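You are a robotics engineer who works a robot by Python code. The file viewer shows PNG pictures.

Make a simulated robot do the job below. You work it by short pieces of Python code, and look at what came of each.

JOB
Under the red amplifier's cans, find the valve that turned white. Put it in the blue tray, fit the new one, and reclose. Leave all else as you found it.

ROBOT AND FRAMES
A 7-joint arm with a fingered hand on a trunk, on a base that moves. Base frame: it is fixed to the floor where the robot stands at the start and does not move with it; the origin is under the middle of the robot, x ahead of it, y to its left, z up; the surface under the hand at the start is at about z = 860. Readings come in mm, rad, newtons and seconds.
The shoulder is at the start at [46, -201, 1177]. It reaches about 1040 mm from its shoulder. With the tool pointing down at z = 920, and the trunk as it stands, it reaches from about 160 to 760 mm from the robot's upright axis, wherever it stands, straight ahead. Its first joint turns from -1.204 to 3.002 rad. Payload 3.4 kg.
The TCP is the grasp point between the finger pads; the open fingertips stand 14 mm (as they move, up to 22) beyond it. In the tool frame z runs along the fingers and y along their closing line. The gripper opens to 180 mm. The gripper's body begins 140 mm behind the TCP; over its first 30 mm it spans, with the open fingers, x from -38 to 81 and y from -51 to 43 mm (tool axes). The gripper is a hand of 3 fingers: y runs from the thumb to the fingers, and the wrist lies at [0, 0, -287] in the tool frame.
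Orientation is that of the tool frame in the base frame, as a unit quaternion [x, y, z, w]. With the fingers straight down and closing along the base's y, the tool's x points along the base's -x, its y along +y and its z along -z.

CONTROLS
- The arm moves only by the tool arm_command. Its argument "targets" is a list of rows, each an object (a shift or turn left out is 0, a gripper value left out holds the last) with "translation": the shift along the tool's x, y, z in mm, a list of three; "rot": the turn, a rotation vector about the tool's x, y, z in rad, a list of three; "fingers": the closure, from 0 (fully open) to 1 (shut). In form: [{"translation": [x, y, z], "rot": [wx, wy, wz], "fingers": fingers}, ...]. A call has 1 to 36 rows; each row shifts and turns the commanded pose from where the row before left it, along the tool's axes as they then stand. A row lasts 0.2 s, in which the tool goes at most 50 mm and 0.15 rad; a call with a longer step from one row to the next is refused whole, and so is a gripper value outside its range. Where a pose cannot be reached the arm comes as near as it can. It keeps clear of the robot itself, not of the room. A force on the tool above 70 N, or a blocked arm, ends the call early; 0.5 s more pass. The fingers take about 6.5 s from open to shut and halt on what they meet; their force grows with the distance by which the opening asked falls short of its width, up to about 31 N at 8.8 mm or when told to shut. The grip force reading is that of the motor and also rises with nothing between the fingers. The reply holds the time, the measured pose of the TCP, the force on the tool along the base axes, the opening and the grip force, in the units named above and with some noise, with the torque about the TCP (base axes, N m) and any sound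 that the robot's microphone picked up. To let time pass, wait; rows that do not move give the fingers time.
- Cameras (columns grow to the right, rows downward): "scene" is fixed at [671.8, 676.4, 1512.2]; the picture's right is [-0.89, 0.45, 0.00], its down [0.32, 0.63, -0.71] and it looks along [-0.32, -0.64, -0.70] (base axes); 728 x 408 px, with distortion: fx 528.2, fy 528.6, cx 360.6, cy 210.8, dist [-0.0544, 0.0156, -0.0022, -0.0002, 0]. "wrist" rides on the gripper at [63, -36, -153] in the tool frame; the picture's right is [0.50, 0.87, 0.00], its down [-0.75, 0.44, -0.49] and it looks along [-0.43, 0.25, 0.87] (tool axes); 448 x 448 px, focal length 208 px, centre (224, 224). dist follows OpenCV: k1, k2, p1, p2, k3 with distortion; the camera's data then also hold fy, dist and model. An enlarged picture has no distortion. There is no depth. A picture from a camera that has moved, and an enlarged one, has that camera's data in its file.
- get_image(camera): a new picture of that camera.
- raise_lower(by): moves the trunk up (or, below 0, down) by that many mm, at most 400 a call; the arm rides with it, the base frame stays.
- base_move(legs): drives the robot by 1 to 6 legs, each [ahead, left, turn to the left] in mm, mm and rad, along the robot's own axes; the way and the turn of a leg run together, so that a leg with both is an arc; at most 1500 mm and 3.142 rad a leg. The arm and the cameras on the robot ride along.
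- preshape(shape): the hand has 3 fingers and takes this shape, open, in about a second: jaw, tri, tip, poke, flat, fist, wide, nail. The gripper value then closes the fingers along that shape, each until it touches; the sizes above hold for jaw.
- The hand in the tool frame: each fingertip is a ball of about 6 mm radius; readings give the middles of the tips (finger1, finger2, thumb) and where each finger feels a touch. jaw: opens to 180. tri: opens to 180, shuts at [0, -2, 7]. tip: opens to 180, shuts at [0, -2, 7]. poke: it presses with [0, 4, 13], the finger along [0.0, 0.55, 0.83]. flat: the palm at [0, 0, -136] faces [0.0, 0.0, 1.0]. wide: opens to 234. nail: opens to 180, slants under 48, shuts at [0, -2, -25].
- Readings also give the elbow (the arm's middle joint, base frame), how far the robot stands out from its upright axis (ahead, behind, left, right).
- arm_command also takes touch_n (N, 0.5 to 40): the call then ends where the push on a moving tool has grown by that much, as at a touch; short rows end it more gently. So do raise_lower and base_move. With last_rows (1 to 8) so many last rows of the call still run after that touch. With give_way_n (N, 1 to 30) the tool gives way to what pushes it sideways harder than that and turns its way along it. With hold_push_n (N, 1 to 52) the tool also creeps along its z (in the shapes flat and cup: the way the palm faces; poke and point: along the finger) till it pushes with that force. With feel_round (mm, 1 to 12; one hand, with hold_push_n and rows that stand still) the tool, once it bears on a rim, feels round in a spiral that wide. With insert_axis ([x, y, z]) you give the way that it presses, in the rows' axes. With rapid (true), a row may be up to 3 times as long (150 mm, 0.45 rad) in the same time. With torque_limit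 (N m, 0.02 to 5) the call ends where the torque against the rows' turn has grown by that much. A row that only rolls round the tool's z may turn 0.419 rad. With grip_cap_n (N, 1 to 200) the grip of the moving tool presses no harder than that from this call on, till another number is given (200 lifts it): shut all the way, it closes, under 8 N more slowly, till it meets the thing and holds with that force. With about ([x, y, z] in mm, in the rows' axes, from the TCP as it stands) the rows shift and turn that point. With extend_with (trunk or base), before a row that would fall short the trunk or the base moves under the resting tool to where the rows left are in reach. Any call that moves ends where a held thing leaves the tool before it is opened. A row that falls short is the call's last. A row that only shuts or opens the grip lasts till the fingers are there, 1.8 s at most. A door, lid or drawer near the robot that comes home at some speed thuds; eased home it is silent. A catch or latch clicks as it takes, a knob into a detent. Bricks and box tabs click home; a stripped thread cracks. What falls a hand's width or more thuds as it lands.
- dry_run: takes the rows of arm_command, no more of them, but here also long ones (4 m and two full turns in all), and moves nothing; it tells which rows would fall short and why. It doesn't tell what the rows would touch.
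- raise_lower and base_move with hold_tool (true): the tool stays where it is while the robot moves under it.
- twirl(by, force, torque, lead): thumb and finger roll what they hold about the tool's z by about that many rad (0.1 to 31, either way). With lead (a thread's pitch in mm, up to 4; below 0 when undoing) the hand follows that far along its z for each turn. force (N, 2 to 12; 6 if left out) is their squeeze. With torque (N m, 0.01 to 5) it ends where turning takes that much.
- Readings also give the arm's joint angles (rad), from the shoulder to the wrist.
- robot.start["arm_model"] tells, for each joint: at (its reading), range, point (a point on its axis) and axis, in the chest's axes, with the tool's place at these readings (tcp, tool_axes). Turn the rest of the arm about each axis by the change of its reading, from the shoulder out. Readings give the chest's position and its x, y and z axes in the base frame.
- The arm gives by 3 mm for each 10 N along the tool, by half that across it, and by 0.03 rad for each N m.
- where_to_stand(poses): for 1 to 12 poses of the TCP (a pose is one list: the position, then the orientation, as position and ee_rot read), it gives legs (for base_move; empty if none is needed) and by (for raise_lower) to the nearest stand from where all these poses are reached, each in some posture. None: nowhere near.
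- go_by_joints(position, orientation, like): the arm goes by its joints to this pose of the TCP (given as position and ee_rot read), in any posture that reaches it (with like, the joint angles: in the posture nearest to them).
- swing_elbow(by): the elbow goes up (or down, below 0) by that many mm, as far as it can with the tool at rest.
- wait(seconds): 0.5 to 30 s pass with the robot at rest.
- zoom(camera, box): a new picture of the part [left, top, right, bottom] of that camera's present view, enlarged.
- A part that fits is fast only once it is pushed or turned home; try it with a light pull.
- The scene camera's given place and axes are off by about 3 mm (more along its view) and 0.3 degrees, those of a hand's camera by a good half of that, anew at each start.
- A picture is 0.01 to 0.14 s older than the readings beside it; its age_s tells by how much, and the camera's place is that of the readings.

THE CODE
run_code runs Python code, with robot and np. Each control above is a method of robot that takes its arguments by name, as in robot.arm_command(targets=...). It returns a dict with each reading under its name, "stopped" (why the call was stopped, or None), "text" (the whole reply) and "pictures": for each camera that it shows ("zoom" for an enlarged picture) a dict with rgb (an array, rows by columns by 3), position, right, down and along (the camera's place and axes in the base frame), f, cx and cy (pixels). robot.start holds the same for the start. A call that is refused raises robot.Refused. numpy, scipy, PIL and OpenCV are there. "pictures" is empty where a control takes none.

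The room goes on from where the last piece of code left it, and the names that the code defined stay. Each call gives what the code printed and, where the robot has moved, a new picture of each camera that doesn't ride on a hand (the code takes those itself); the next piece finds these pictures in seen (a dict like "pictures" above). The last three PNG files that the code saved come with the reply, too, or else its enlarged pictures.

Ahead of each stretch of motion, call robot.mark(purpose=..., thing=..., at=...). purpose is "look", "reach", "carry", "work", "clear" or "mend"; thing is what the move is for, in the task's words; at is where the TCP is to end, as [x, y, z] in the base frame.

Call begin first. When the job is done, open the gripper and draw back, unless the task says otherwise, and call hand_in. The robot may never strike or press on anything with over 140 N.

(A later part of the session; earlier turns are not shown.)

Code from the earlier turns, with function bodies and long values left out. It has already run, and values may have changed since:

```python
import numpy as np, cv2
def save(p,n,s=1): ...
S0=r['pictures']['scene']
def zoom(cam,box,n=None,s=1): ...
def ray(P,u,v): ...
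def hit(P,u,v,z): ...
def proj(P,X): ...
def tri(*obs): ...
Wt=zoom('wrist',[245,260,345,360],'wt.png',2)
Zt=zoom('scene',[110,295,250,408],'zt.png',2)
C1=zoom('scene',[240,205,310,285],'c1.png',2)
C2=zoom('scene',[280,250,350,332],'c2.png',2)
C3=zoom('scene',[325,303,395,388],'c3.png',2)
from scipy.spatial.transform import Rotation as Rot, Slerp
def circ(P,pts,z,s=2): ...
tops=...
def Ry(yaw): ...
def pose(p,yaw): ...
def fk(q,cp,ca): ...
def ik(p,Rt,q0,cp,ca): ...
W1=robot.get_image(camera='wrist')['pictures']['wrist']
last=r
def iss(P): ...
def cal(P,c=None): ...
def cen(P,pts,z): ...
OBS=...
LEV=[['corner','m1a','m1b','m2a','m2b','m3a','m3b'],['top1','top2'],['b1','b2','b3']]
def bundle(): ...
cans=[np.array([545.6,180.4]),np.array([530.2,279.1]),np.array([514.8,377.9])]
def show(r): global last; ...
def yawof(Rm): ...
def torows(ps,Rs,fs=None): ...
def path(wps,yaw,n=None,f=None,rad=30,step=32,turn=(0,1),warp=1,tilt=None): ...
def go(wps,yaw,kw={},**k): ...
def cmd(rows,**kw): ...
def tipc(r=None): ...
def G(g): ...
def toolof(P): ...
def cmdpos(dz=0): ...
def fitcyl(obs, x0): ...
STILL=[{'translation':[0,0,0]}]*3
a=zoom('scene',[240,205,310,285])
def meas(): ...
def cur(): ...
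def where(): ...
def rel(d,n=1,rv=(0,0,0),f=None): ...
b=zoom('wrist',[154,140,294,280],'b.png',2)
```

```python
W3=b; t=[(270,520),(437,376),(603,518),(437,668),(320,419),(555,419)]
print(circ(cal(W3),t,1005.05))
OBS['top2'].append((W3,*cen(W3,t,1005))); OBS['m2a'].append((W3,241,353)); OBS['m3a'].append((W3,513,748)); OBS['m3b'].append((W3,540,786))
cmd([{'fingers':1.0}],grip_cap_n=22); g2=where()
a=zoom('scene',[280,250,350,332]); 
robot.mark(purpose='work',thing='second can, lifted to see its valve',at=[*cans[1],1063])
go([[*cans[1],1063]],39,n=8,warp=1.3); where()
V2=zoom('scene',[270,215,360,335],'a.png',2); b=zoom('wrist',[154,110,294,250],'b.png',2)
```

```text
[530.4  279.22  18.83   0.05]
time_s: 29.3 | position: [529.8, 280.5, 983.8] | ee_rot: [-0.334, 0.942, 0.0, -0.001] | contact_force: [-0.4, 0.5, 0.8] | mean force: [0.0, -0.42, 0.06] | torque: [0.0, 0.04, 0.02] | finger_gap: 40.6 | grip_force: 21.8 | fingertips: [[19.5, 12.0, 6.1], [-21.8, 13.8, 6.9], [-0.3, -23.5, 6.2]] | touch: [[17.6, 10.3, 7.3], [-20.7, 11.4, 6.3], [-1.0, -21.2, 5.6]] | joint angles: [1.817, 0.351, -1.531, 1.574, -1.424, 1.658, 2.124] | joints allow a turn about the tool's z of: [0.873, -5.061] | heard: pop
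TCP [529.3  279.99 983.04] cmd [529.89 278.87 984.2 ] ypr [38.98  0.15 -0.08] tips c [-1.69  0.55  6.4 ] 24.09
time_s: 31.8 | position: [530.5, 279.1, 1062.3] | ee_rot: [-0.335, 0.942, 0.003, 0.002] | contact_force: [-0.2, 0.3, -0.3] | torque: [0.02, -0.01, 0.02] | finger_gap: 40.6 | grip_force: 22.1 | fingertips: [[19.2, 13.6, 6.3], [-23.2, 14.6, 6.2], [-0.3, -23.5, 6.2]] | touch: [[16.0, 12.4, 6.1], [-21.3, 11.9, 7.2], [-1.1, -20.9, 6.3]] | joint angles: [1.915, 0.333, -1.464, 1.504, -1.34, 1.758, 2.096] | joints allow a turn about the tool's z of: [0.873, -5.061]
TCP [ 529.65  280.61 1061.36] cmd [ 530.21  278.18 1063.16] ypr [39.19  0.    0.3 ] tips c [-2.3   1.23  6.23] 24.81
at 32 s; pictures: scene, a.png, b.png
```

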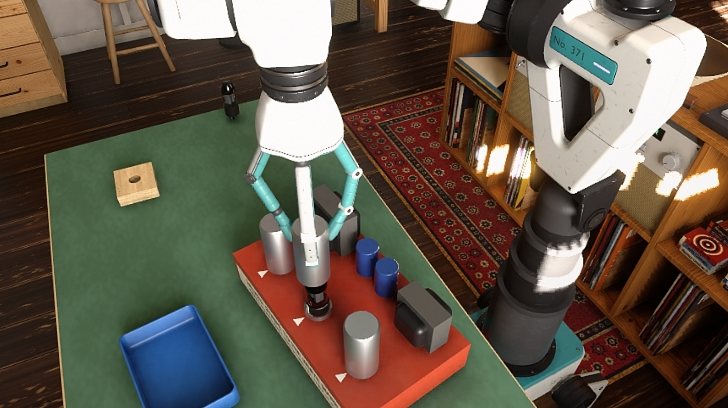

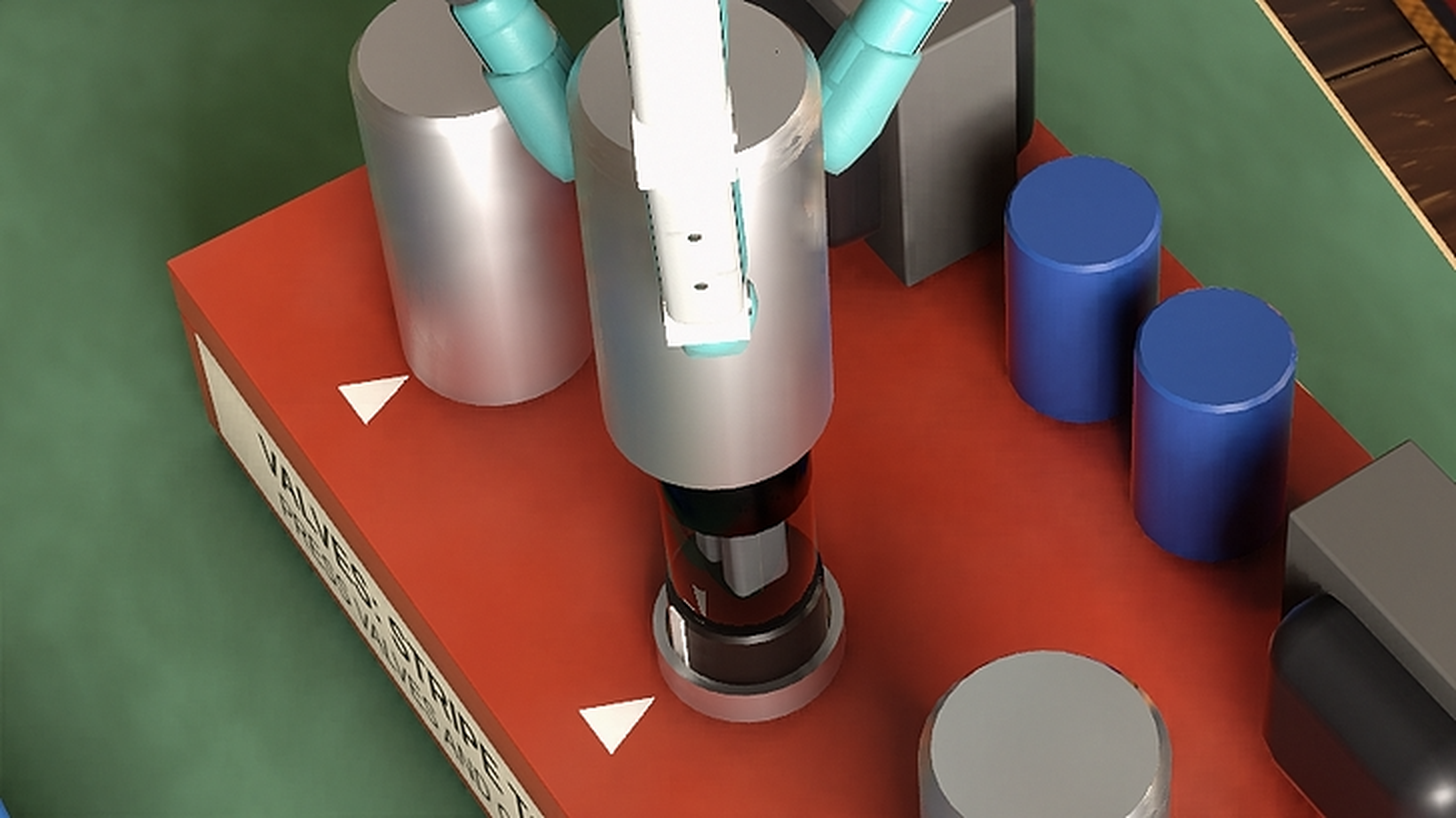

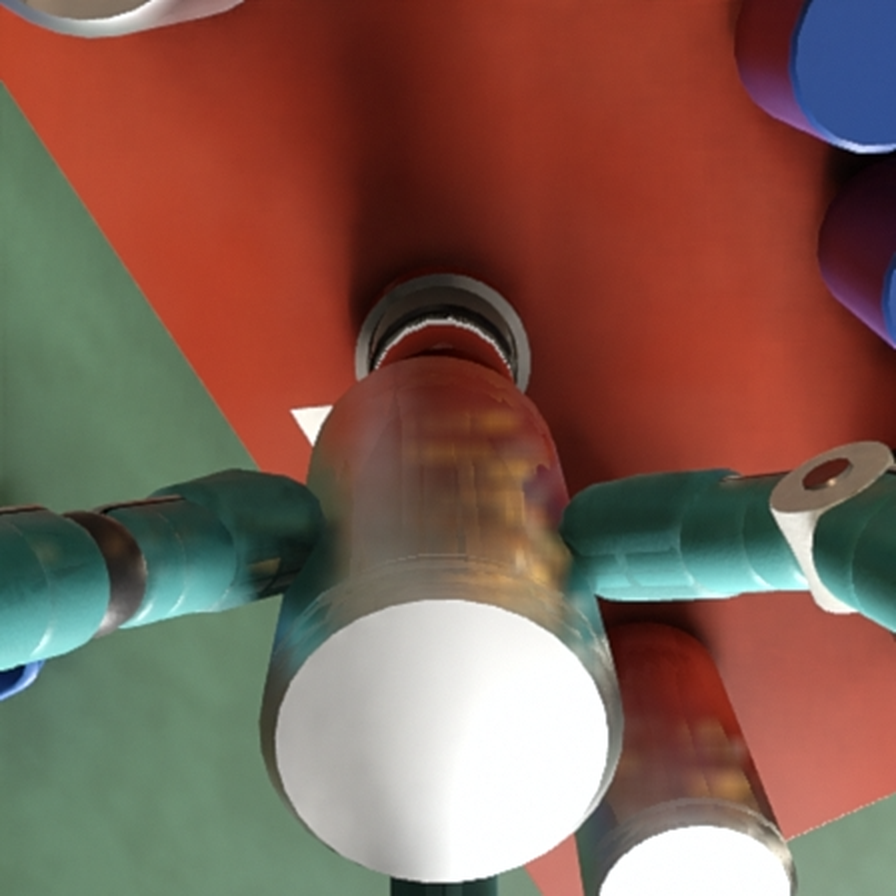

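```python
CAL,PTS=bundle()
x=fitcyl([(V2,'rim',0,21.25,[(605,420),(640,468),(718,489),(785,471),(820,437),(833,395)]),(V2,'rim',86,18.95,[(579,85),(590,118),(625,147),(807,65),(795,108),(760,141),(600,35),(785,19)]),
(V2,'sil',0,21.25,[(571,130),(585,250),(598,365),(826,200),(831,330)]),
(b,'rim',86,18.9,[(275,742),(607,738),(441,600),(441,882),(325,641),(558,641)]),
(b,'rim',0,21.25,[(437,356),(365,377),(510,380),(325,422),(548,427)])],[530,280,998])
p,Rm=meas(); print('offset from tcp',x[:3]-p)
NV=zoom('scene',[205,72,257,128],'a.png',2)
```

```text
cost 8.050972398634128 [ 4.88 -0.39  2.98  5.48 -1.35  3.51  0.06 -0.27 -0.59  0.82  1.71  0.21]
corner [603.96 129.36 919.17] [0.52 0.56 0.9 ]
m1a [582.35 179.96 919.27] [0.54 0.6  0.91]
m1b [580.43 192.22 919.23] [0.55 0.6  0.91]
m2a [566.91 278.71 919.25] [0.52 0.5  0.91]
m2b [565.08 290.99 919.24] [0.53 0.53 0.91]
m3a [551.65 377.34 919.22] [0.57 0.56 0.92]
m3b [549.81 389.49 919.17] [0.57 0.57 0.92]
top1 [ 545.83  180.74 1005.12] [0.49 0.53 0.93]
top2 [ 530.47  279.49 1005.09] [0.5  0.52 0.93]
tr [462.96 210.36 988.91] [0.46 0.54 1.04]
b0 [ 675.49 -120.52  860.45] [0.7  0.76 0.82]
b1 [ 675.57 -120.96  881.53] [0.69 0.73 0.89]
b2 [ 744.72 -125.01  881.52] [0.76 0.82 0.9 ]
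b3 [ 670.28 -199.82  881.54] [0.73 0.82 0.9 ]
foot [532.17 280.86 999.2 ] lean deg [-0.43  1.39] rms 0.35380695693204617
offset from tcp [  2.52   0.26 -62.16]
at 32 s; pictures: a.png
```

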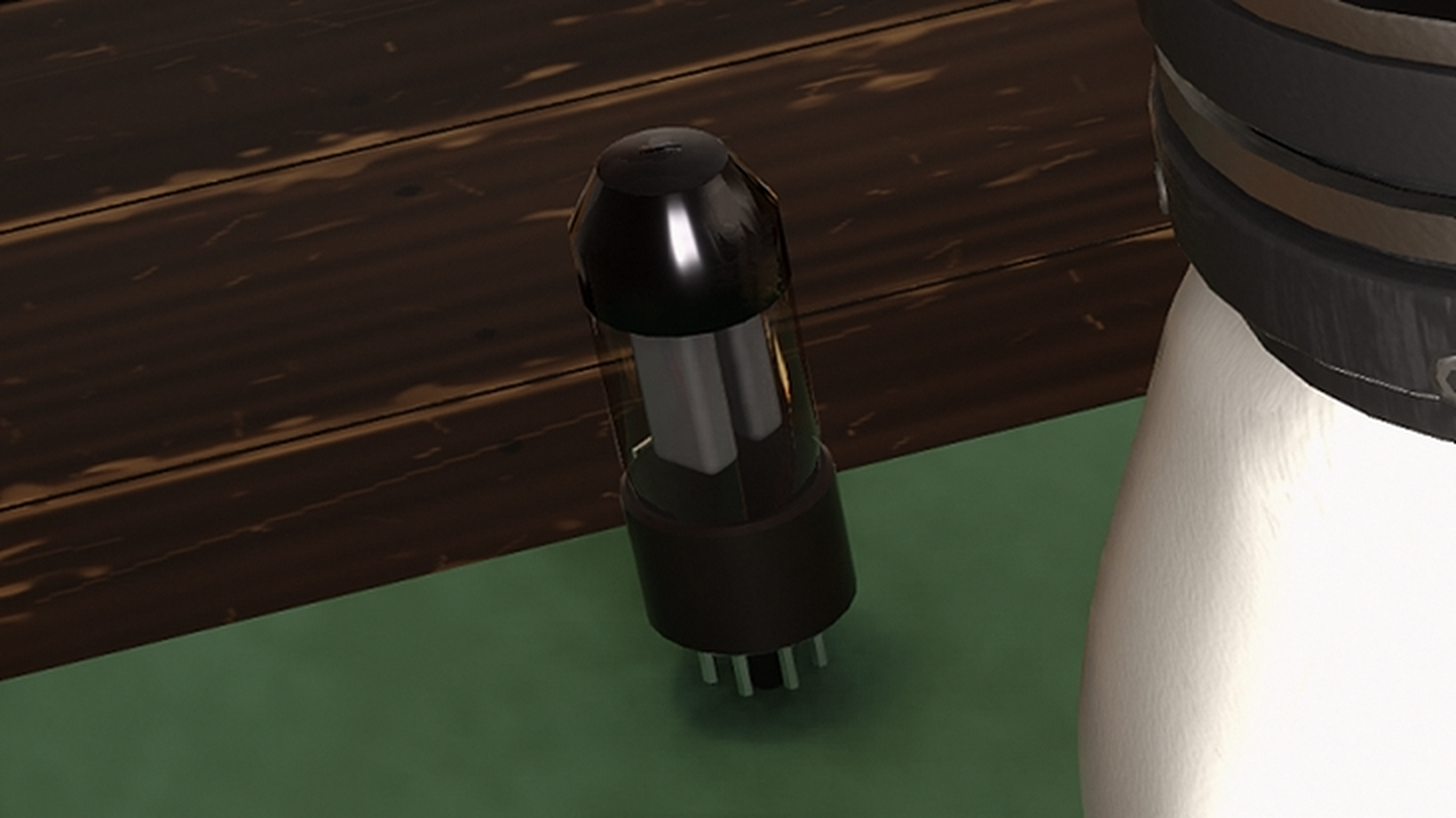

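```python
cans=[PTS['top1'][:2],PTS['top2'][:2],2*PTS['top2'][:2]-PTS['top1'][:2]]; print(cans); ZD=919.2
def inhand(x):
    p,Rm=meas(); ax=np.array([x[3],x[4],1]); return Rm.inv().apply(x[:3]-p),Rm.inv().apply(ax/np.linalg.norm(ax))
def aim(H,foot,yaw):
    a=Ry(yaw).apply(H[1]); tl=np.cross(a,[0,0,1]); Rm=Rot.from_rotvec(tl)*Ry(yaw); return np.array(foot)-Rm.apply(H[0]),tl
def held(H):
    p,Rm=meas(); f=p+Rm.apply(H[0]); print('held foot',f,'lean',np.degrees(Rm.apply(H[1])[:2])); return f
H=inhand(x); tp,tl=aim(H,[*cans[1],ZD+15],39); print(tp,np.degrees(tl))
robot.mark(purpose='carry',thing='second can, back on its valve',at=list(tp))
go([tp+[.5,-.7,0]],39,n=7,tilt=tl); where(); f=held(H)
a=zoom('scene',[280,250,350,332],'a.png',2)
```

```text
[array([545.83, 180.74]), array([530.47, 279.49]), array([515.11, 378.24])]
[528.41 277.73 996.35] [ 1.7   0.42 -0.  ]
time_s: 33.6 | position: [530.2, 278.6, 996.6] | ee_rot: [-0.335, 0.942, 0.014, 0.004] | contact_force: [0.3, -0.6, -1.6] | torque: [-0.01, 0.01, 0.01] | finger_gap: 40.5 | grip_force: 22.2 | fingertips: [[19.2, 13.6, 6.3], [-23.2, 14.6, 6.2], [-0.3, -23.5, 6.2]] | touch: [[15.9, 11.8, 5.6], [-20.4, 11.7, 6.6], [-0.9, -21.2, 5.7]] | joint angles: [1.819, 0.372, -1.504, 1.583, -1.412, 1.658, 2.117] | joints allow a turn about the tool's z of: [0.873, -5.061]
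TCP [528.89 277.91 996.33] cmd [529.23 277.04 996.51] ypr [39.03  0.2   1.58] tips c [-2.3   1.23  6.23] 24.81
held foot [531.19 279.54 934.19] lean [-0.22  0.12]
at 34 s; pictures: scene, a.png
```

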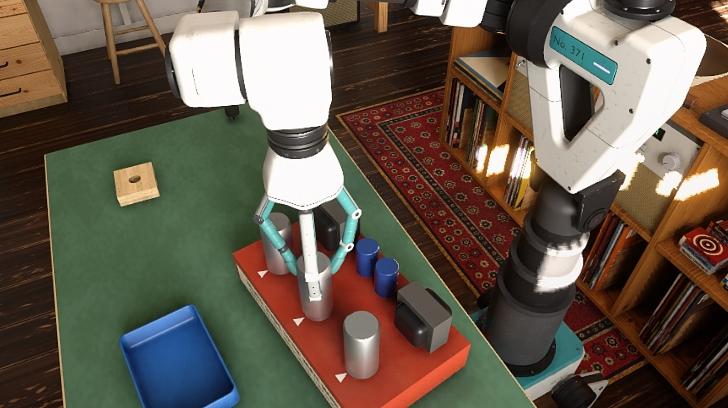

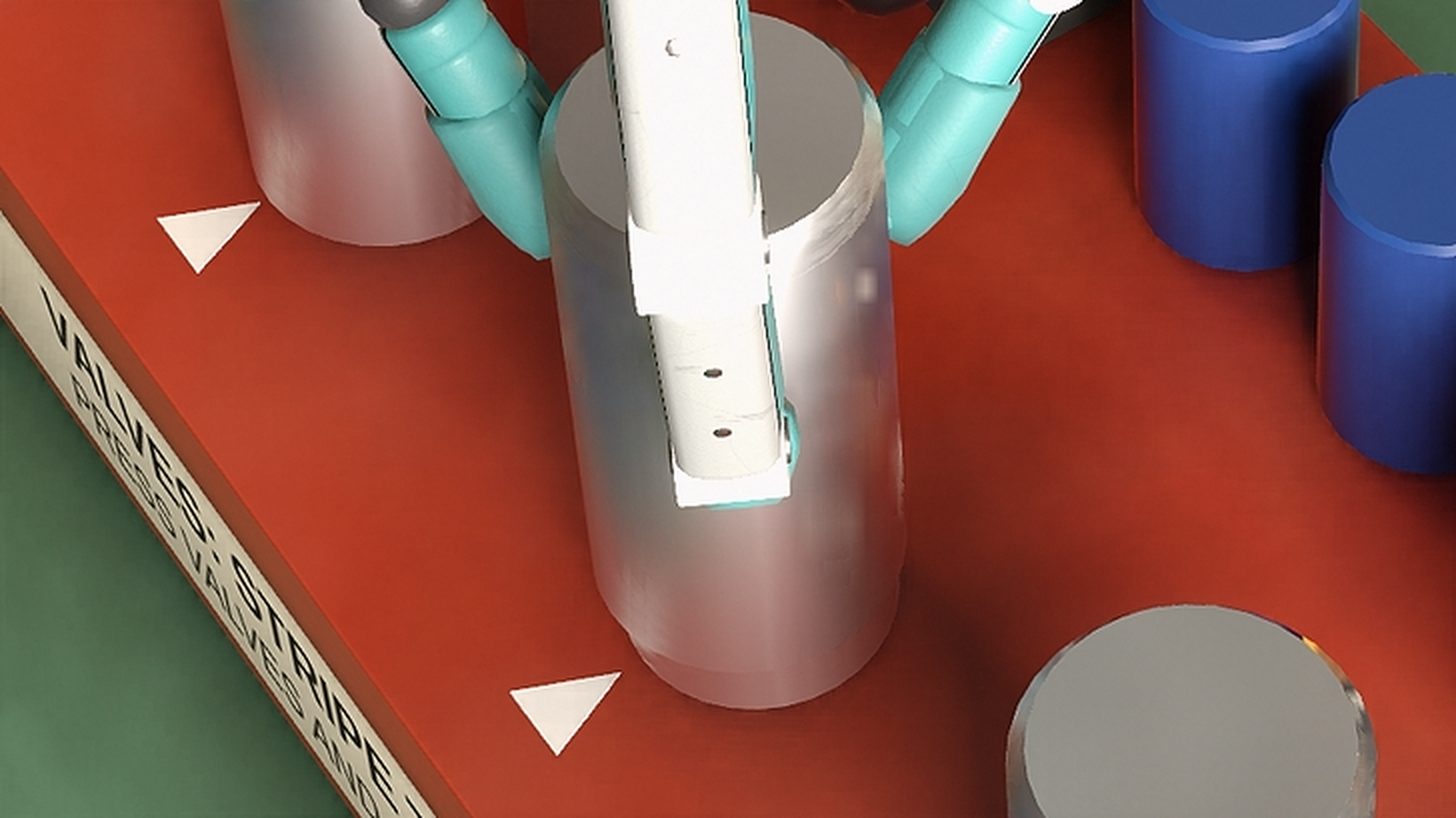

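```python
print('can foot',circ(cal(a),[(598,585),(630,632),(745,674),(840,645),(890,595),(906,550)],933.7))
p=meas()[0]
robot.mark(purpose='work',thing='second can, pressed till it clicks',at=[p[0]-.5,p[1],p[2]-17])
cmd(rel([-.6,0,-3],1)+rel([0,0,-17],6),touch_n=14); where()
a=zoom('scene',[280,250,350,332]); save(np.hstack([C2['rgb'][:,250:500],a['rgb'][:,250:500]]),'a.png',2)
```

```text
can foot [531.91 281.    20.91   0.07]
time_s: 35.2 | position: [528.3, 277.6, 982.2] | ee_rot: [-0.334, 0.943, 0.014, 0.005] | contact_force: [-0.9, -3.2, 10.3] | torque: [-0.05, 0.01, -0.03] | finger_gap: 40.7 | grip_force: 21.6 | fingertips: [[20.5, 12.3, 5.7], [-22.3, 13.1, 6.9], [-0.3, -23.5, 6.2]] | touch: [[16.9, 13.2, 5.9], [-20.3, 11.1, 7.5], [-0.7, -20.8, 6.4]] | joint angles: [1.799, 0.375, -1.515, 1.593, -1.431, 1.639, 2.121] | joints allow a turn about the tool's z of: [0.873, -5.061] | heard: snap
TCP [528.85 278.58 981.05] cmd [528.54 277.56 976.77] ypr [39.    0.16  1.57] tips c [-1.12  0.92  6.27] 24.43
at 35 s; pictures: scene, a.png
```

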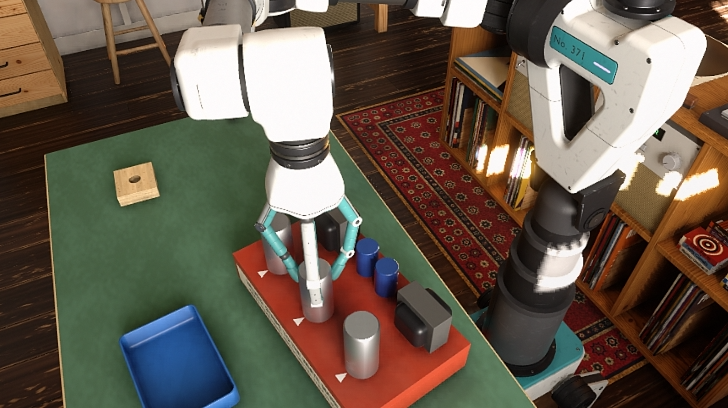

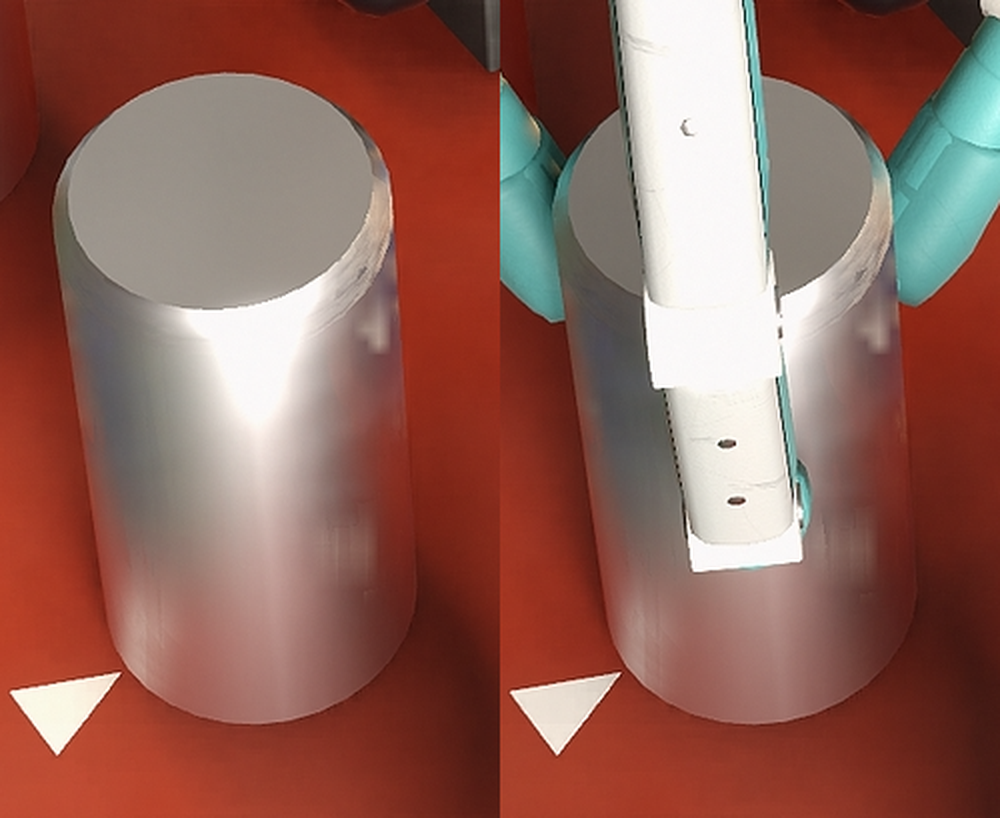

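```python
robot.mark(purpose='clear',thing='second can',at=[*cans[1],980])
cmd([{'fingers':G(58)}])
assert 'pop' not in last['text'] and last['finger_gap']>54
robot.mark(purpose='reach',thing='third can',at=[*cans[2],984])
c=cans[2]+[.5,-.7]
go([[*cans[1],1046],[*c,1046],[*c,984]],92,rad=26,n=15,turn=(.17,.85)); where()
b=zoom('wrist',[154,140,294,280],'b.png',2)
```

```text
time_s: 37.7 | position: [527.5, 276.0, 982.9] | ee_rot: [-0.335, 0.942, 0.013, 0.003] | contact_force: [0.4, -0.6, 0.4] | mean force: [0.57, 0.25, -0.21] | torque: [0.01, -0.01, 0.0] | finger_gap: 57.9 | grip_force: 0.1 | fingertips: [[30.3, 17.2, 7.2], [-29.9, 17.9, 6.8], [0.3, -35.2, 6.7]] | joint angles: [1.801, 0.377, -1.513, 1.597, -1.428, 1.642, 2.122] | joints allow a turn about the tool's z of: [0.873, -5.061]
time_s: 41.1 | position: [515.3, 376.6, 985.4] | ee_rot: [0.717, -0.697, -0.001, 0.002] | contact_force: [-0.3, -0.7, 0.6] | torque: [0.01, 0.03, -0.05] | finger_gap: 58.8 | grip_force: 0.2 | fingertips: [[31.3, 16.8, 6.7], [-29.9, 17.9, 6.8], [0.3, -35.2, 6.7]] | joint angles: [1.792, 0.108, -1.489, 1.408, -1.456, 1.682, 1.283] | joints allow a turn about the tool's z of: [1.745, -4.189]
TCP [515.57 376.58 982.73] cmd [515.64 377.65 983.87] ypr [91.75  0.24 -0.22] tips c [ 0.39 -0.01  6.73] 35.19
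at 41 s; pictures: scene, b.png
```

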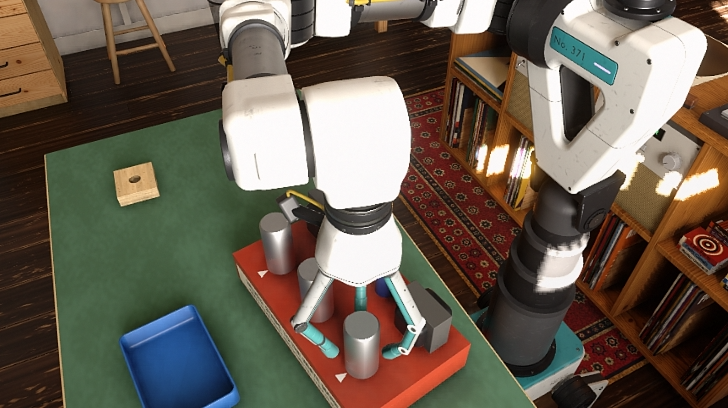

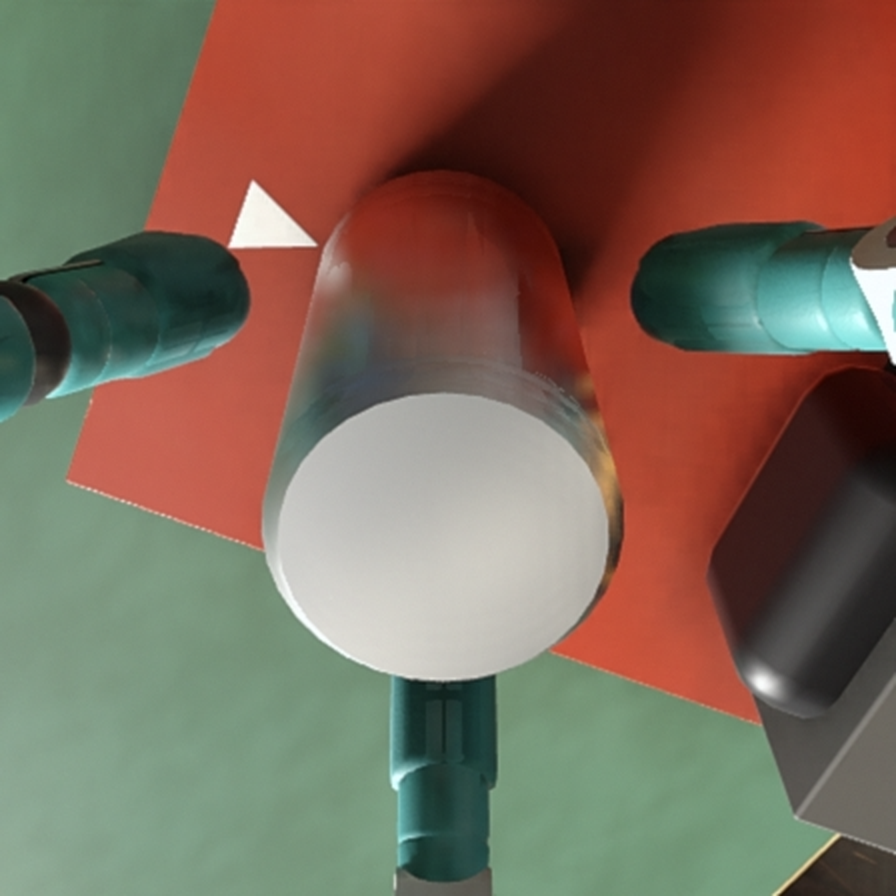

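```python
W4=b; t=[(277,537),(443,393),(608,535),(443,680),(326,436),(560,436)]
print(circ(cal(W4),t,1005.05))
OBS['top3']=[(C3,*cen(C3,tops[2],1002)),(W4,*cen(W4,t,1005))]; LEV[1].append('top3'); OBS['m3a'].append((W4,252,179)); OBS['m3b'].append((W4,228,249))
OBS['m3t']=[(C3,604,671),(W4,319,246)]; LEV[0].append('m3t')
CAL,PTS=bundle(); cans=[PTS['top%d'%i][:2] for i in (1,2,3)]
print('table corner',hit(cal(W1),597/2,702/2,860),hit(cal(W4),810/2,866/2,860),proj(cal(S0),[[630,410,860],[630,410,946]]))
p=meas()[0]; d=cans[2]-p[:2]; print(d)
cmd(rel([*(d*.8),0],2,f=G(46))+[{'fingers':1.0}]); g3=where()
robot.mark(purpose='work',thing='third can, lifted to see its valve',at=[*cans[2],1080])
go([[*(cans[2]+[.3,-.5]),1080]],92,n=8,warp=1.3); where()
V3=zoom('scene',[315,275,405,395],'a.png',2); b=zoom('wrist',[154,110,294,250],'b.png',2)
```

```text
[514.85 378.52  18.76   0.04]
cost 9.463264546017307 [ 5.3  -0.44  3.01  5.68 -1.32  2.75  0.48 -0.4  -0.83  1.1   1.77 -0.07]
corner [603.49 129.58 919.26] [0.37 0.44 0.89]
m1a [581.85 180.16 919.36] [0.39 0.46 0.9 ]
m1b [579.92 192.42 919.32] [0.38 0.45 0.9 ]
m2a [566.38 278.83 919.34] [0.35 0.32 0.9 ]
m2b [564.55 291.18 919.34] [0.35 0.34 0.91]
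m3a [551.08 377.47 919.31] [0.37 0.33 0.91]
m3b [549.21 389.67 919.26] [0.38 0.34 0.91]
top1 [ 545.39  180.94 1005.18] [0.33 0.38 0.92]
top2 [ 529.97  279.59 1005.15] [0.33 0.36 0.93]
tr [462.52 210.53 989.12] [0.3  0.4  1.03]
b0 [ 675.11 -120.29  860.43] [0.62 0.7  0.82]
b1 [ 675.21 -120.75  881.49] [0.61 0.67 0.89]
b2 [ 744.35 -124.75  881.48] [0.69 0.76 0.89]
b3 [ 669.95 -199.64  881.49] [0.67 0.77 0.9 ]
top3 [ 514.58  378.2  1005.14] [0.38 0.36 0.93]
m3t [536.44 381.5  919.32] [0.39 0.36 0.91]
table corner [877.83 613.89 860.  ] [329.28 482.5  860.  ] [[289.39 447.15]
 [281.55 416.63]]
[-0.99  1.61]
time_s: 42.8 | position: [515.2, 380.7, 984.4] | ee_rot: [0.717, -0.697, -0.002, 0.003] | contact_force: [-0.3, -0.1, 0.8] | torque: [0.0, 0.02, 0.0] | finger_gap: 41.7 | grip_force: 22.2 | fingertips: [[21.2, 13.2, 6.0], [-20.1, 13.6, 5.5], [-0.2, -22.1, 4.2]] | touch: [[18.6, 10.8, 5.7], [-18.6, 12.0, 6.3], [0.3, -19.8, 5.3]] | joint angles: [1.792, 0.103, -1.489, 1.405, -1.454, 1.681, 1.286] | joints allow a turn about the tool's z of: [1.745, -4.189] | heard: pop
TCP [514.86 379.72 984.19] cmd [515.52 379.16 983.76] ypr [91.66  0.32 -0.12] tips c [0.44 1.65 5.23] 23.76
time_s: 45.0 | position: [515.2, 377.5, 1080.3] | ee_rot: [0.721, -0.693, 0.001, -0.003] | contact_force: [0.1, -0.5, -1.3] | torque: [0.0, -0.01, -0.02] | finger_gap: 41.6 | grip_force: 22.3 | fingertips: [[21.2, 13.2, 6.0], [-21.2, 11.7, 5.9], [-0.2, -22.1, 4.2]] | touch: [[19.0, 11.4, 6.5], [-18.1, 11.5, 6.4], [0.7, -20.1, 5.4]] | joint angles: [1.958, 0.093, -1.471, 1.325, -1.316, 1.751, 1.234] | joints allow a turn about the tool's z of: [2.269, -4.189]
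TCP [ 516.67  378.42 1079.57] cmd [ 514.23  377.03 1079.97] ypr [92.24 -0.4   0.03] tips c [0.38 1.68 5.37] 23.79
at 45 s; pictures: scene, a.png, b.png
```

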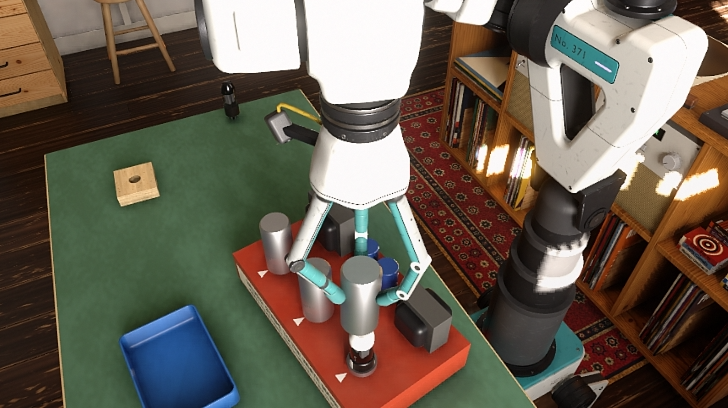

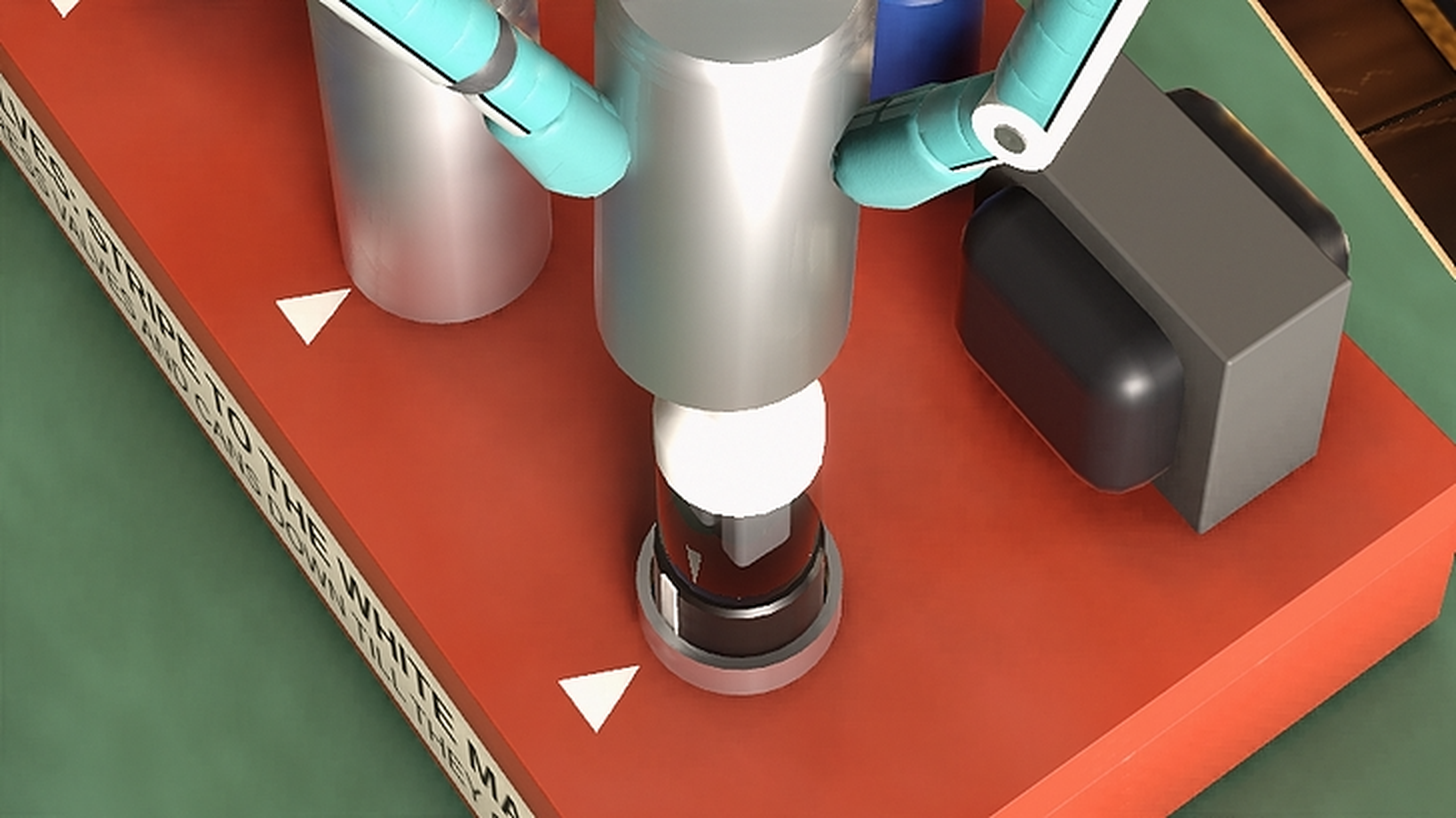

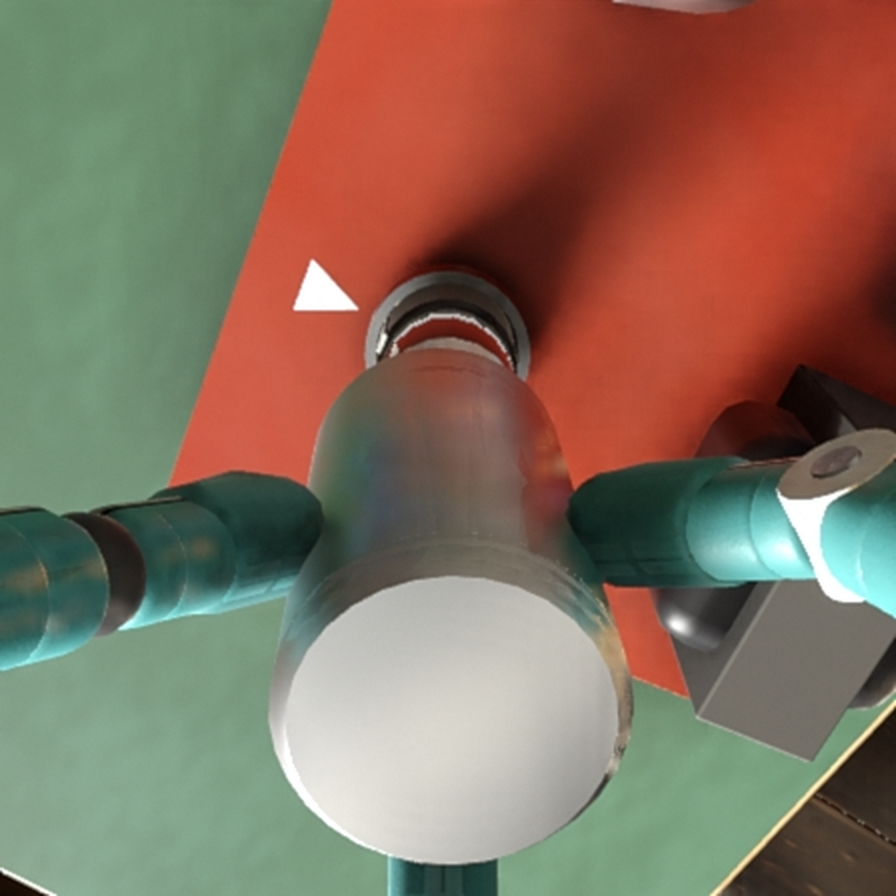

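```python
x=fitcyl([(V3,'rim',0,21.25,[(598,320),(635,383),(727,412),(800,389),(835,355),(851,305)]),(V3,'rim',86,18.95,[(620,5),(660,43),(738,63),(810,44),(850,8)]),
(V3,'sil',0,21.25,[(596,50),(595,250),(873,70),(856,240)]),
(b,'rim',86,18.9,[(286,722),(618,720),(452,576),(452,864),(335,618),(570,618)]),
(b,'rim',0,21.25,[(440,349),(365,371),(515,372),(328,415),(550,420)])],[516,378,1016])
H=inhand(x); print(H)
PARK=np.array([630.,410.]); ZT=860.4
tp,tl=aim(H,[*PARK,ZT+7],92); print(tp,np.degrees(tl))
robot.mark(purpose='carry',thing='third can, to stand on the table',at=list(tp-[0,0,7]))
go([[tp[0],tp[1],1080],tp],92,rad=65,n=13,tilt=tl); where(); f=held(H)
cmd(rel([0,0,-(f[2]-ZT)-3],5),touch_n=4); where(); held(H)
b=zoom('wrist',[124,110,324,310],'b.png',2)
```

```text
foot [ 517.61  378.21 1017.19] lean deg [-1.68 -0.15] rms 0.3772140053613844
(array([ 0.27, -0.49, 62.38]), array([ 0.  ,  0.02, -1.  ]))
[630.89 410.37 929.78] [-0.11  1.28  0.  ]
time_s: 49.0 | position: [629.7, 411.5, 930.0] | ee_rot: [0.721, -0.693, -0.011, 0.009] | contact_force: [0.2, -1.0, -0.6] | torque: [-0.01, 0.01, -0.03] | finger_gap: 41.6 | grip_force: 22.3 | fingertips: [[21.2, 13.2, 6.0], [-20.8, 13.4, 5.9], [0.1, -23.8, 5.2]] | touch: [[18.7, 11.2, 6.1], [-18.1, 10.9, 5.4], [-0.1, -19.9, 5.0]] | joint angles: [1.745, -0.086, -1.616, 0.857, -1.449, 1.593, 0.904] | joints allow a turn about the tool's z of: [2.094, -3.84]
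TCP [628.89 412.36 928.83] cmd [630.4  410.79 929.74] ypr [92.25  1.46  0.09] tips c [0.14 0.69 5.7 ] 24.49
held foot [627.8  412.2  866.46] lean [ 0.19 -0.2 ]
time_s: 50.8 | position: [629.3, 409.2, 924.8] | ee_rot: [0.72, -0.693, -0.01, 0.008] | contact_force: [-0.1, -0.5, 0.4] | torque: [-0.02, -0.04, 0.0] | finger_gap: 41.8 | grip_force: 22.2 | fingertips: [[21.2, 13.2, 6.0], [-20.8, 13.4, 5.9], [0.1, -23.8, 5.2]] | touch: [[19.1, 11.2, 6.0], [-17.6, 10.8, 6.2], [-0.1, -20.7, 5.5]] | joint angles: [1.738, -0.084, -1.62, 0.864, -1.452, 1.587, 0.909] | joints allow a turn about the tool's z of: [2.094, -3.84] | stopped in row 5: the force on the tool changed by as much as was asked; the commanded pose now lies on the row's line, as far along as the tool got
TCP [629.05 411.51 922.39] cmd [630.2  410.8  923.01] ypr [92.12  1.46 -0.04] tips c [0.14 0.69 5.7 ] 24.49
held foot [627.96 411.22 860.02] lean [ 0.18 -0.07]
at 51 s; pictures: scene, b.png
```

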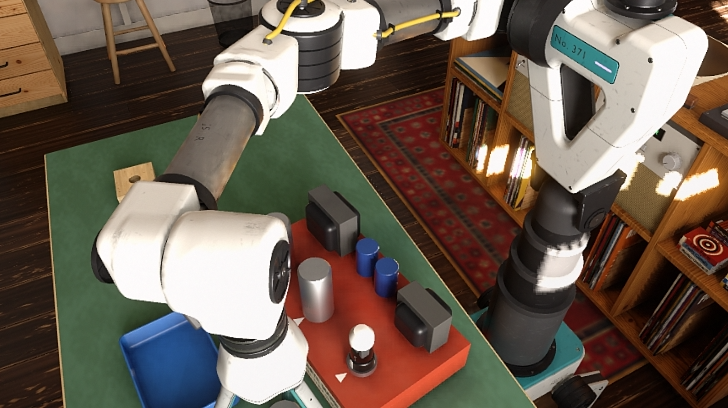

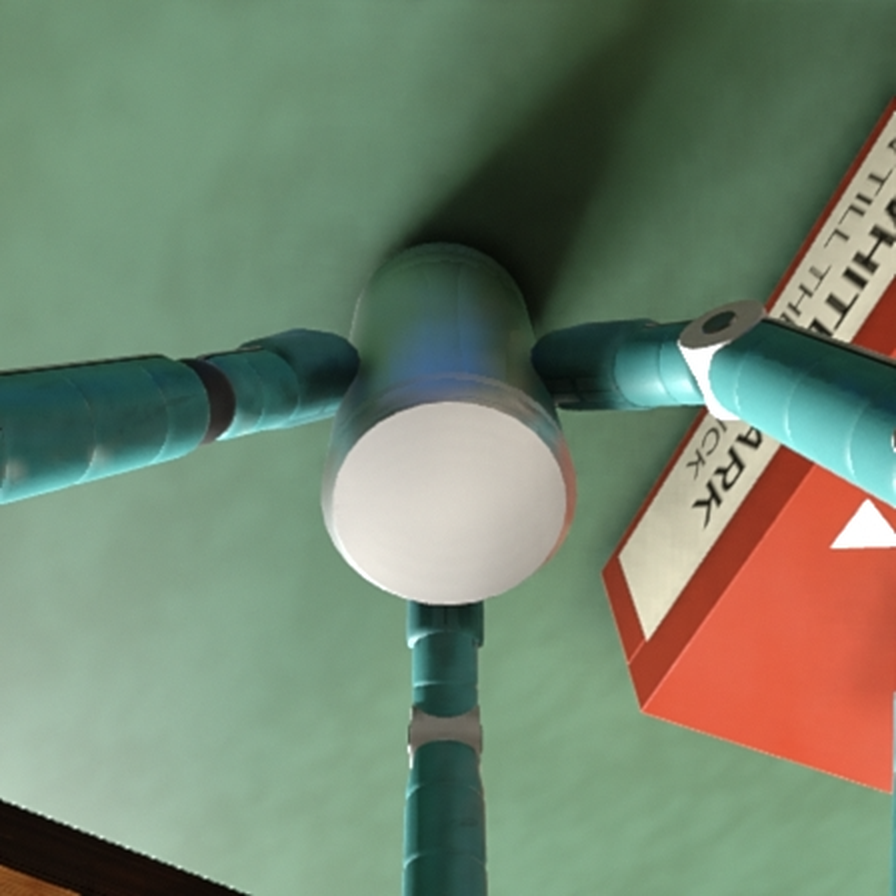

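```python
robot.mark(purpose='clear',thing='third can',at=[629,411,923])
cmd([{'fingers':G(58)}]); where()
WP=zoom('wrist',[154,140,294,280],'b.png',2)
REF=zoom('scene',[325,315,395,388],'a.png',2)
```

```text
time_s: 52.1 | position: [629.4, 409.4, 924.7] | ee_rot: [0.721, -0.693, -0.01, 0.009] | contact_force: [-0.6, 0.0, -0.1] | mean force: [0.06, -0.13, 0.6] | torque: [0.0, 0.02, 0.01] | finger_gap: 57.1 | grip_force: 0.1 | fingertips: [[29.6, 18.1, 7.0], [-30.8, 18.0, 7.4], [-0.4, -35.5, 6.5]] | joint angles: [1.738, -0.084, -1.62, 0.864, -1.452, 1.587, 0.909] | joints allow a turn about the tool's z of: [2.094, -3.84]
TCP [629.14 411.61 922.26] cmd [629.87 410.41 922.89] ypr [92.13  1.49  0.  ] tips c [-0.57 -0.21  6.97] 35.29
at 52 s; pictures: scene, b.png, a.png
```

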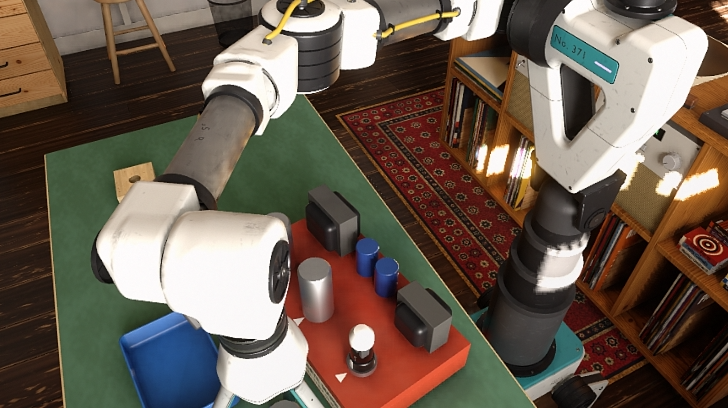

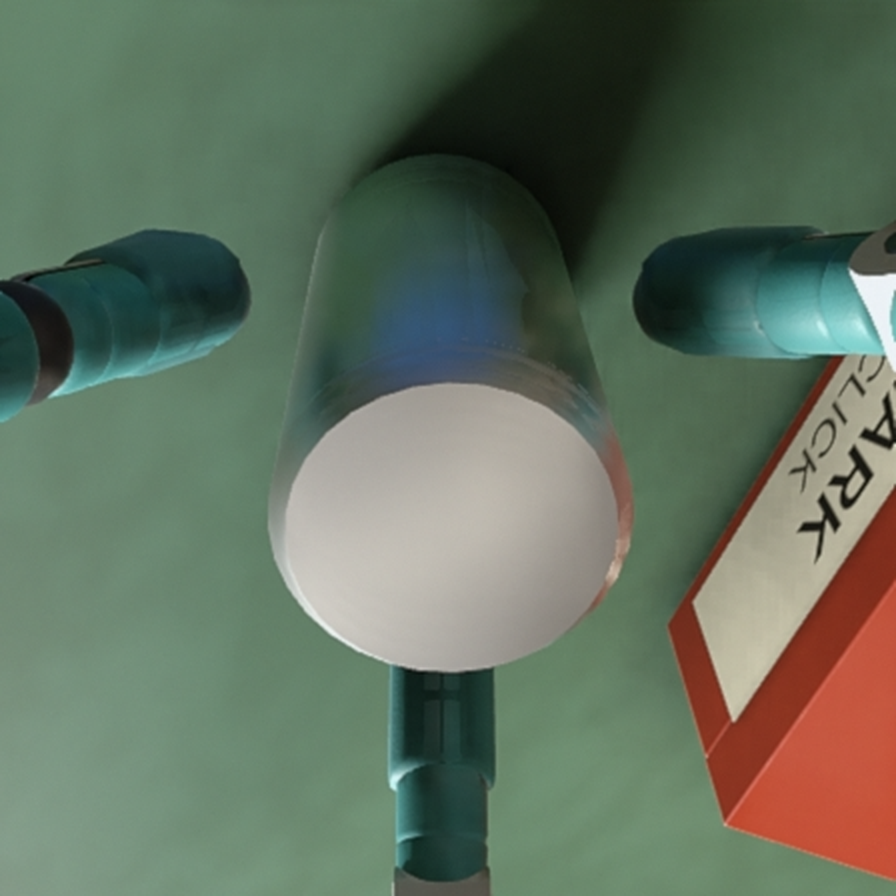

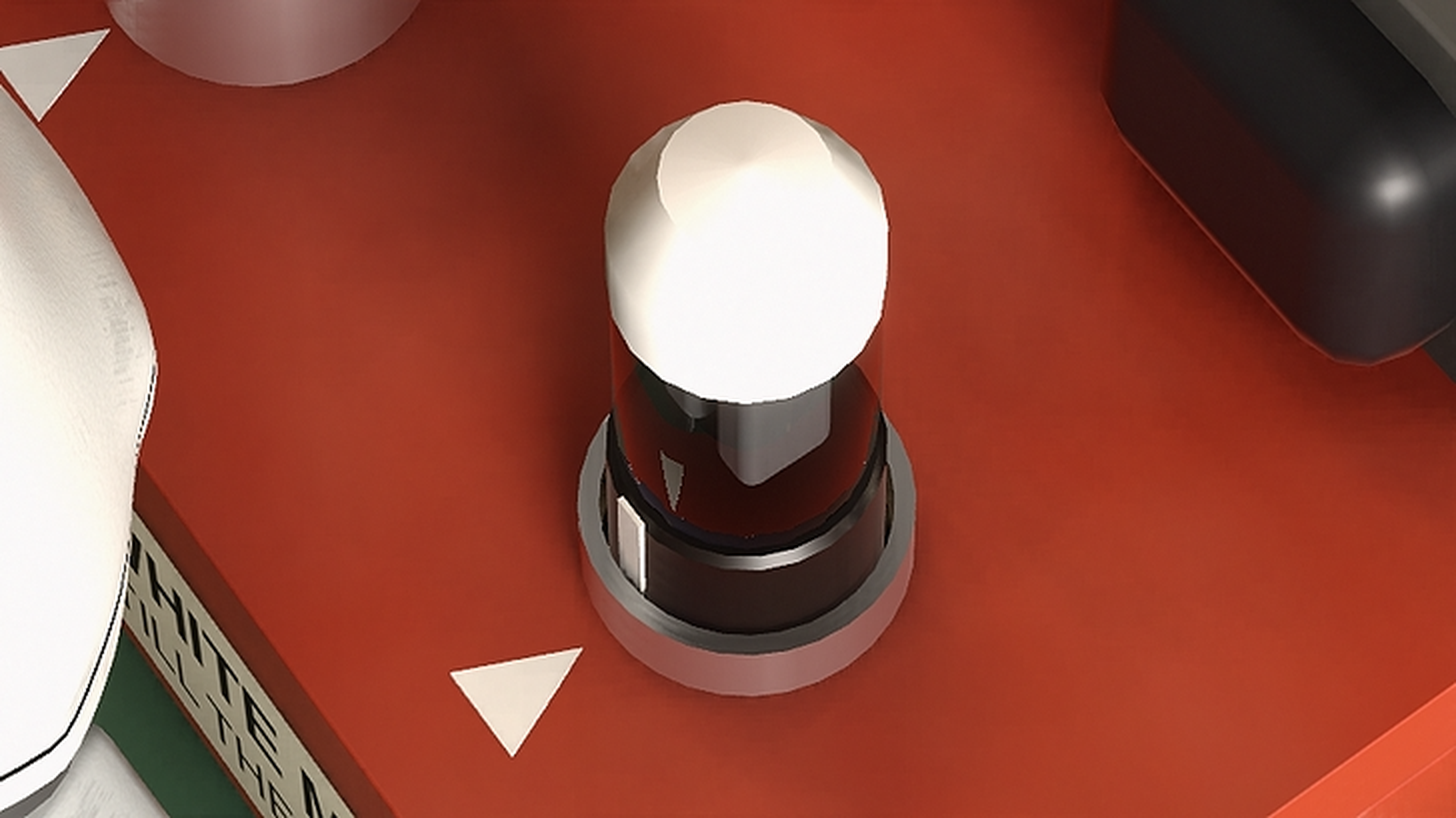

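```python
PARK=circ(cal(WP),[(286,528),(618,528),(452,383),(452,672),(334,426),(570,426)],946.3); print('park',PARK); PARK=PARK[:2]
ZD=919.3
def level(P,pts,c,z0,z1):
    zs=np.arange(z0,z1,.1); Q=cal(P); e=[]
    for z in zs:
        d=[np.linalg.norm(hit(Q,u/2,v/2,z)[:2]-c) for u,v in pts]; e.append((np.std(d),z,np.mean(d)))
    return np.array(min(e))
print('top ring',level(REF,[(658,178),(745,100),(833,172),(680,125),(810,125),(673,222)],cans[2],970,1010))
print('getter low',level(REF,[(610,300),(650,370),(745,404),(840,372),(882,305)],cans[2],950,1000))
print('base top',level(REF,[(608,460),(660,541),(745,569),(830,543),(886,465)],cans[2],925,960))
print('collar top',level(REF,[(578,515),(630,612),(745,655),(860,616),(917,515)],cans[2],920,960))
print('collar in',level(REF,[(601,520),(660,606),(745,634),(840,603),(893,520)],cans[2],915,960))
Q=cal(NV)
pins=[hit(Q,u/2,v/2,ZT) for u,v in [(711,681),(745,692),(792,685),(821,663)]]; print(pins, circ(Q,[(711,681),(745,692),(792,685),(821,663)],ZT))
for z in (870,871,872,873): print(z,circ(Q,[(651,622),(690,648),(745,654),(800,641),(840,617),(857,588)],z))
print('tray',[tri((cal(Zt),a[0]/2,a[1]/2),(cal(Wt),b[0]/2,b[1]/2)) for a,b in [((826,74),(312,300)),((300,316),(92,572)),((1117,672),(864,485))]])
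```

```text
park [628.93 410.73  18.62   0.07]
top ring [  0.11 992.7    9.14]
getter low [  0.02 972.7   14.53]
base top [  0.07 940.8   15.37]
collar top [  0.04 928.6   18.84]
collar in [  0.08 928.7   16.33]
[array([ 488.26, -300.78,  860.4 ]), array([ 484.6, -295.7,  860.4]), array([ 477.84, -294.27,  860.4 ]), array([ 472.27, -297.84,  860.4 ])] [ 479.55 -303.14    9.01    0.02]
870 [ 478.92 -305.4    15.42    0.1 ]
871 [ 479.22 -303.86   15.39    0.1 ]
872 [ 479.51 -302.33   15.37    0.1 ]
873 [ 479.8  -300.8    15.34    0.1 ]
tray [(array([681.76, 174.09, 893.38]), [0.63, 0.63]), (array([784.65, 185.  , 894.03]), [0.09, 0.09]), (array([666.85, 325.72, 893.45]), [0.25, 0.25])]
at 52 s; pictures: none, as the robot has not moved
```

```python
TRAY=np.array([725.8,255.4])
robot.mark(purpose='reach',thing='white valve',at=[*cans[2],973])
n=13
go([[*PARK,1042],[*cans[2],1042],[*cans[2],973]],92,rad=38,n=n,f=[G(58)]*6+[G(47)]*(n-6)); where()
b=zoom('wrist',[164,140,284,260],'b.png',2); a=zoom('scene',[290,280,440,400],'a.png',2)
```

```text
time_s: 55.6 | position: [513.6, 376.8, 973.8] | ee_rot: [0.718, -0.696, -0.001, 0.0] | contact_force: [0.3, 0.1, 0.2] | torque: [0.03, -0.03, -0.03] | finger_gap: 46.8 | grip_force: 0.0 | fingertips: [[24.5, 15.3, 7.2], [-26.2, 15.4, 6.8], [-0.2, -28.3, 6.9]] | joint angles: [1.815, 0.113, -1.559, 1.422, -1.422, 1.616, 1.286] | joints allow a turn about the tool's z of: [1.745, -4.189]
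TCP [514.45 377.92 972.39] cmd [515.09 378.4  972.77] ypr [91.79  0.05 -0.04] tips c [-0.88  0.88  6.97] 29.19
at 56 s; pictures: scene, b.png, a.png
```

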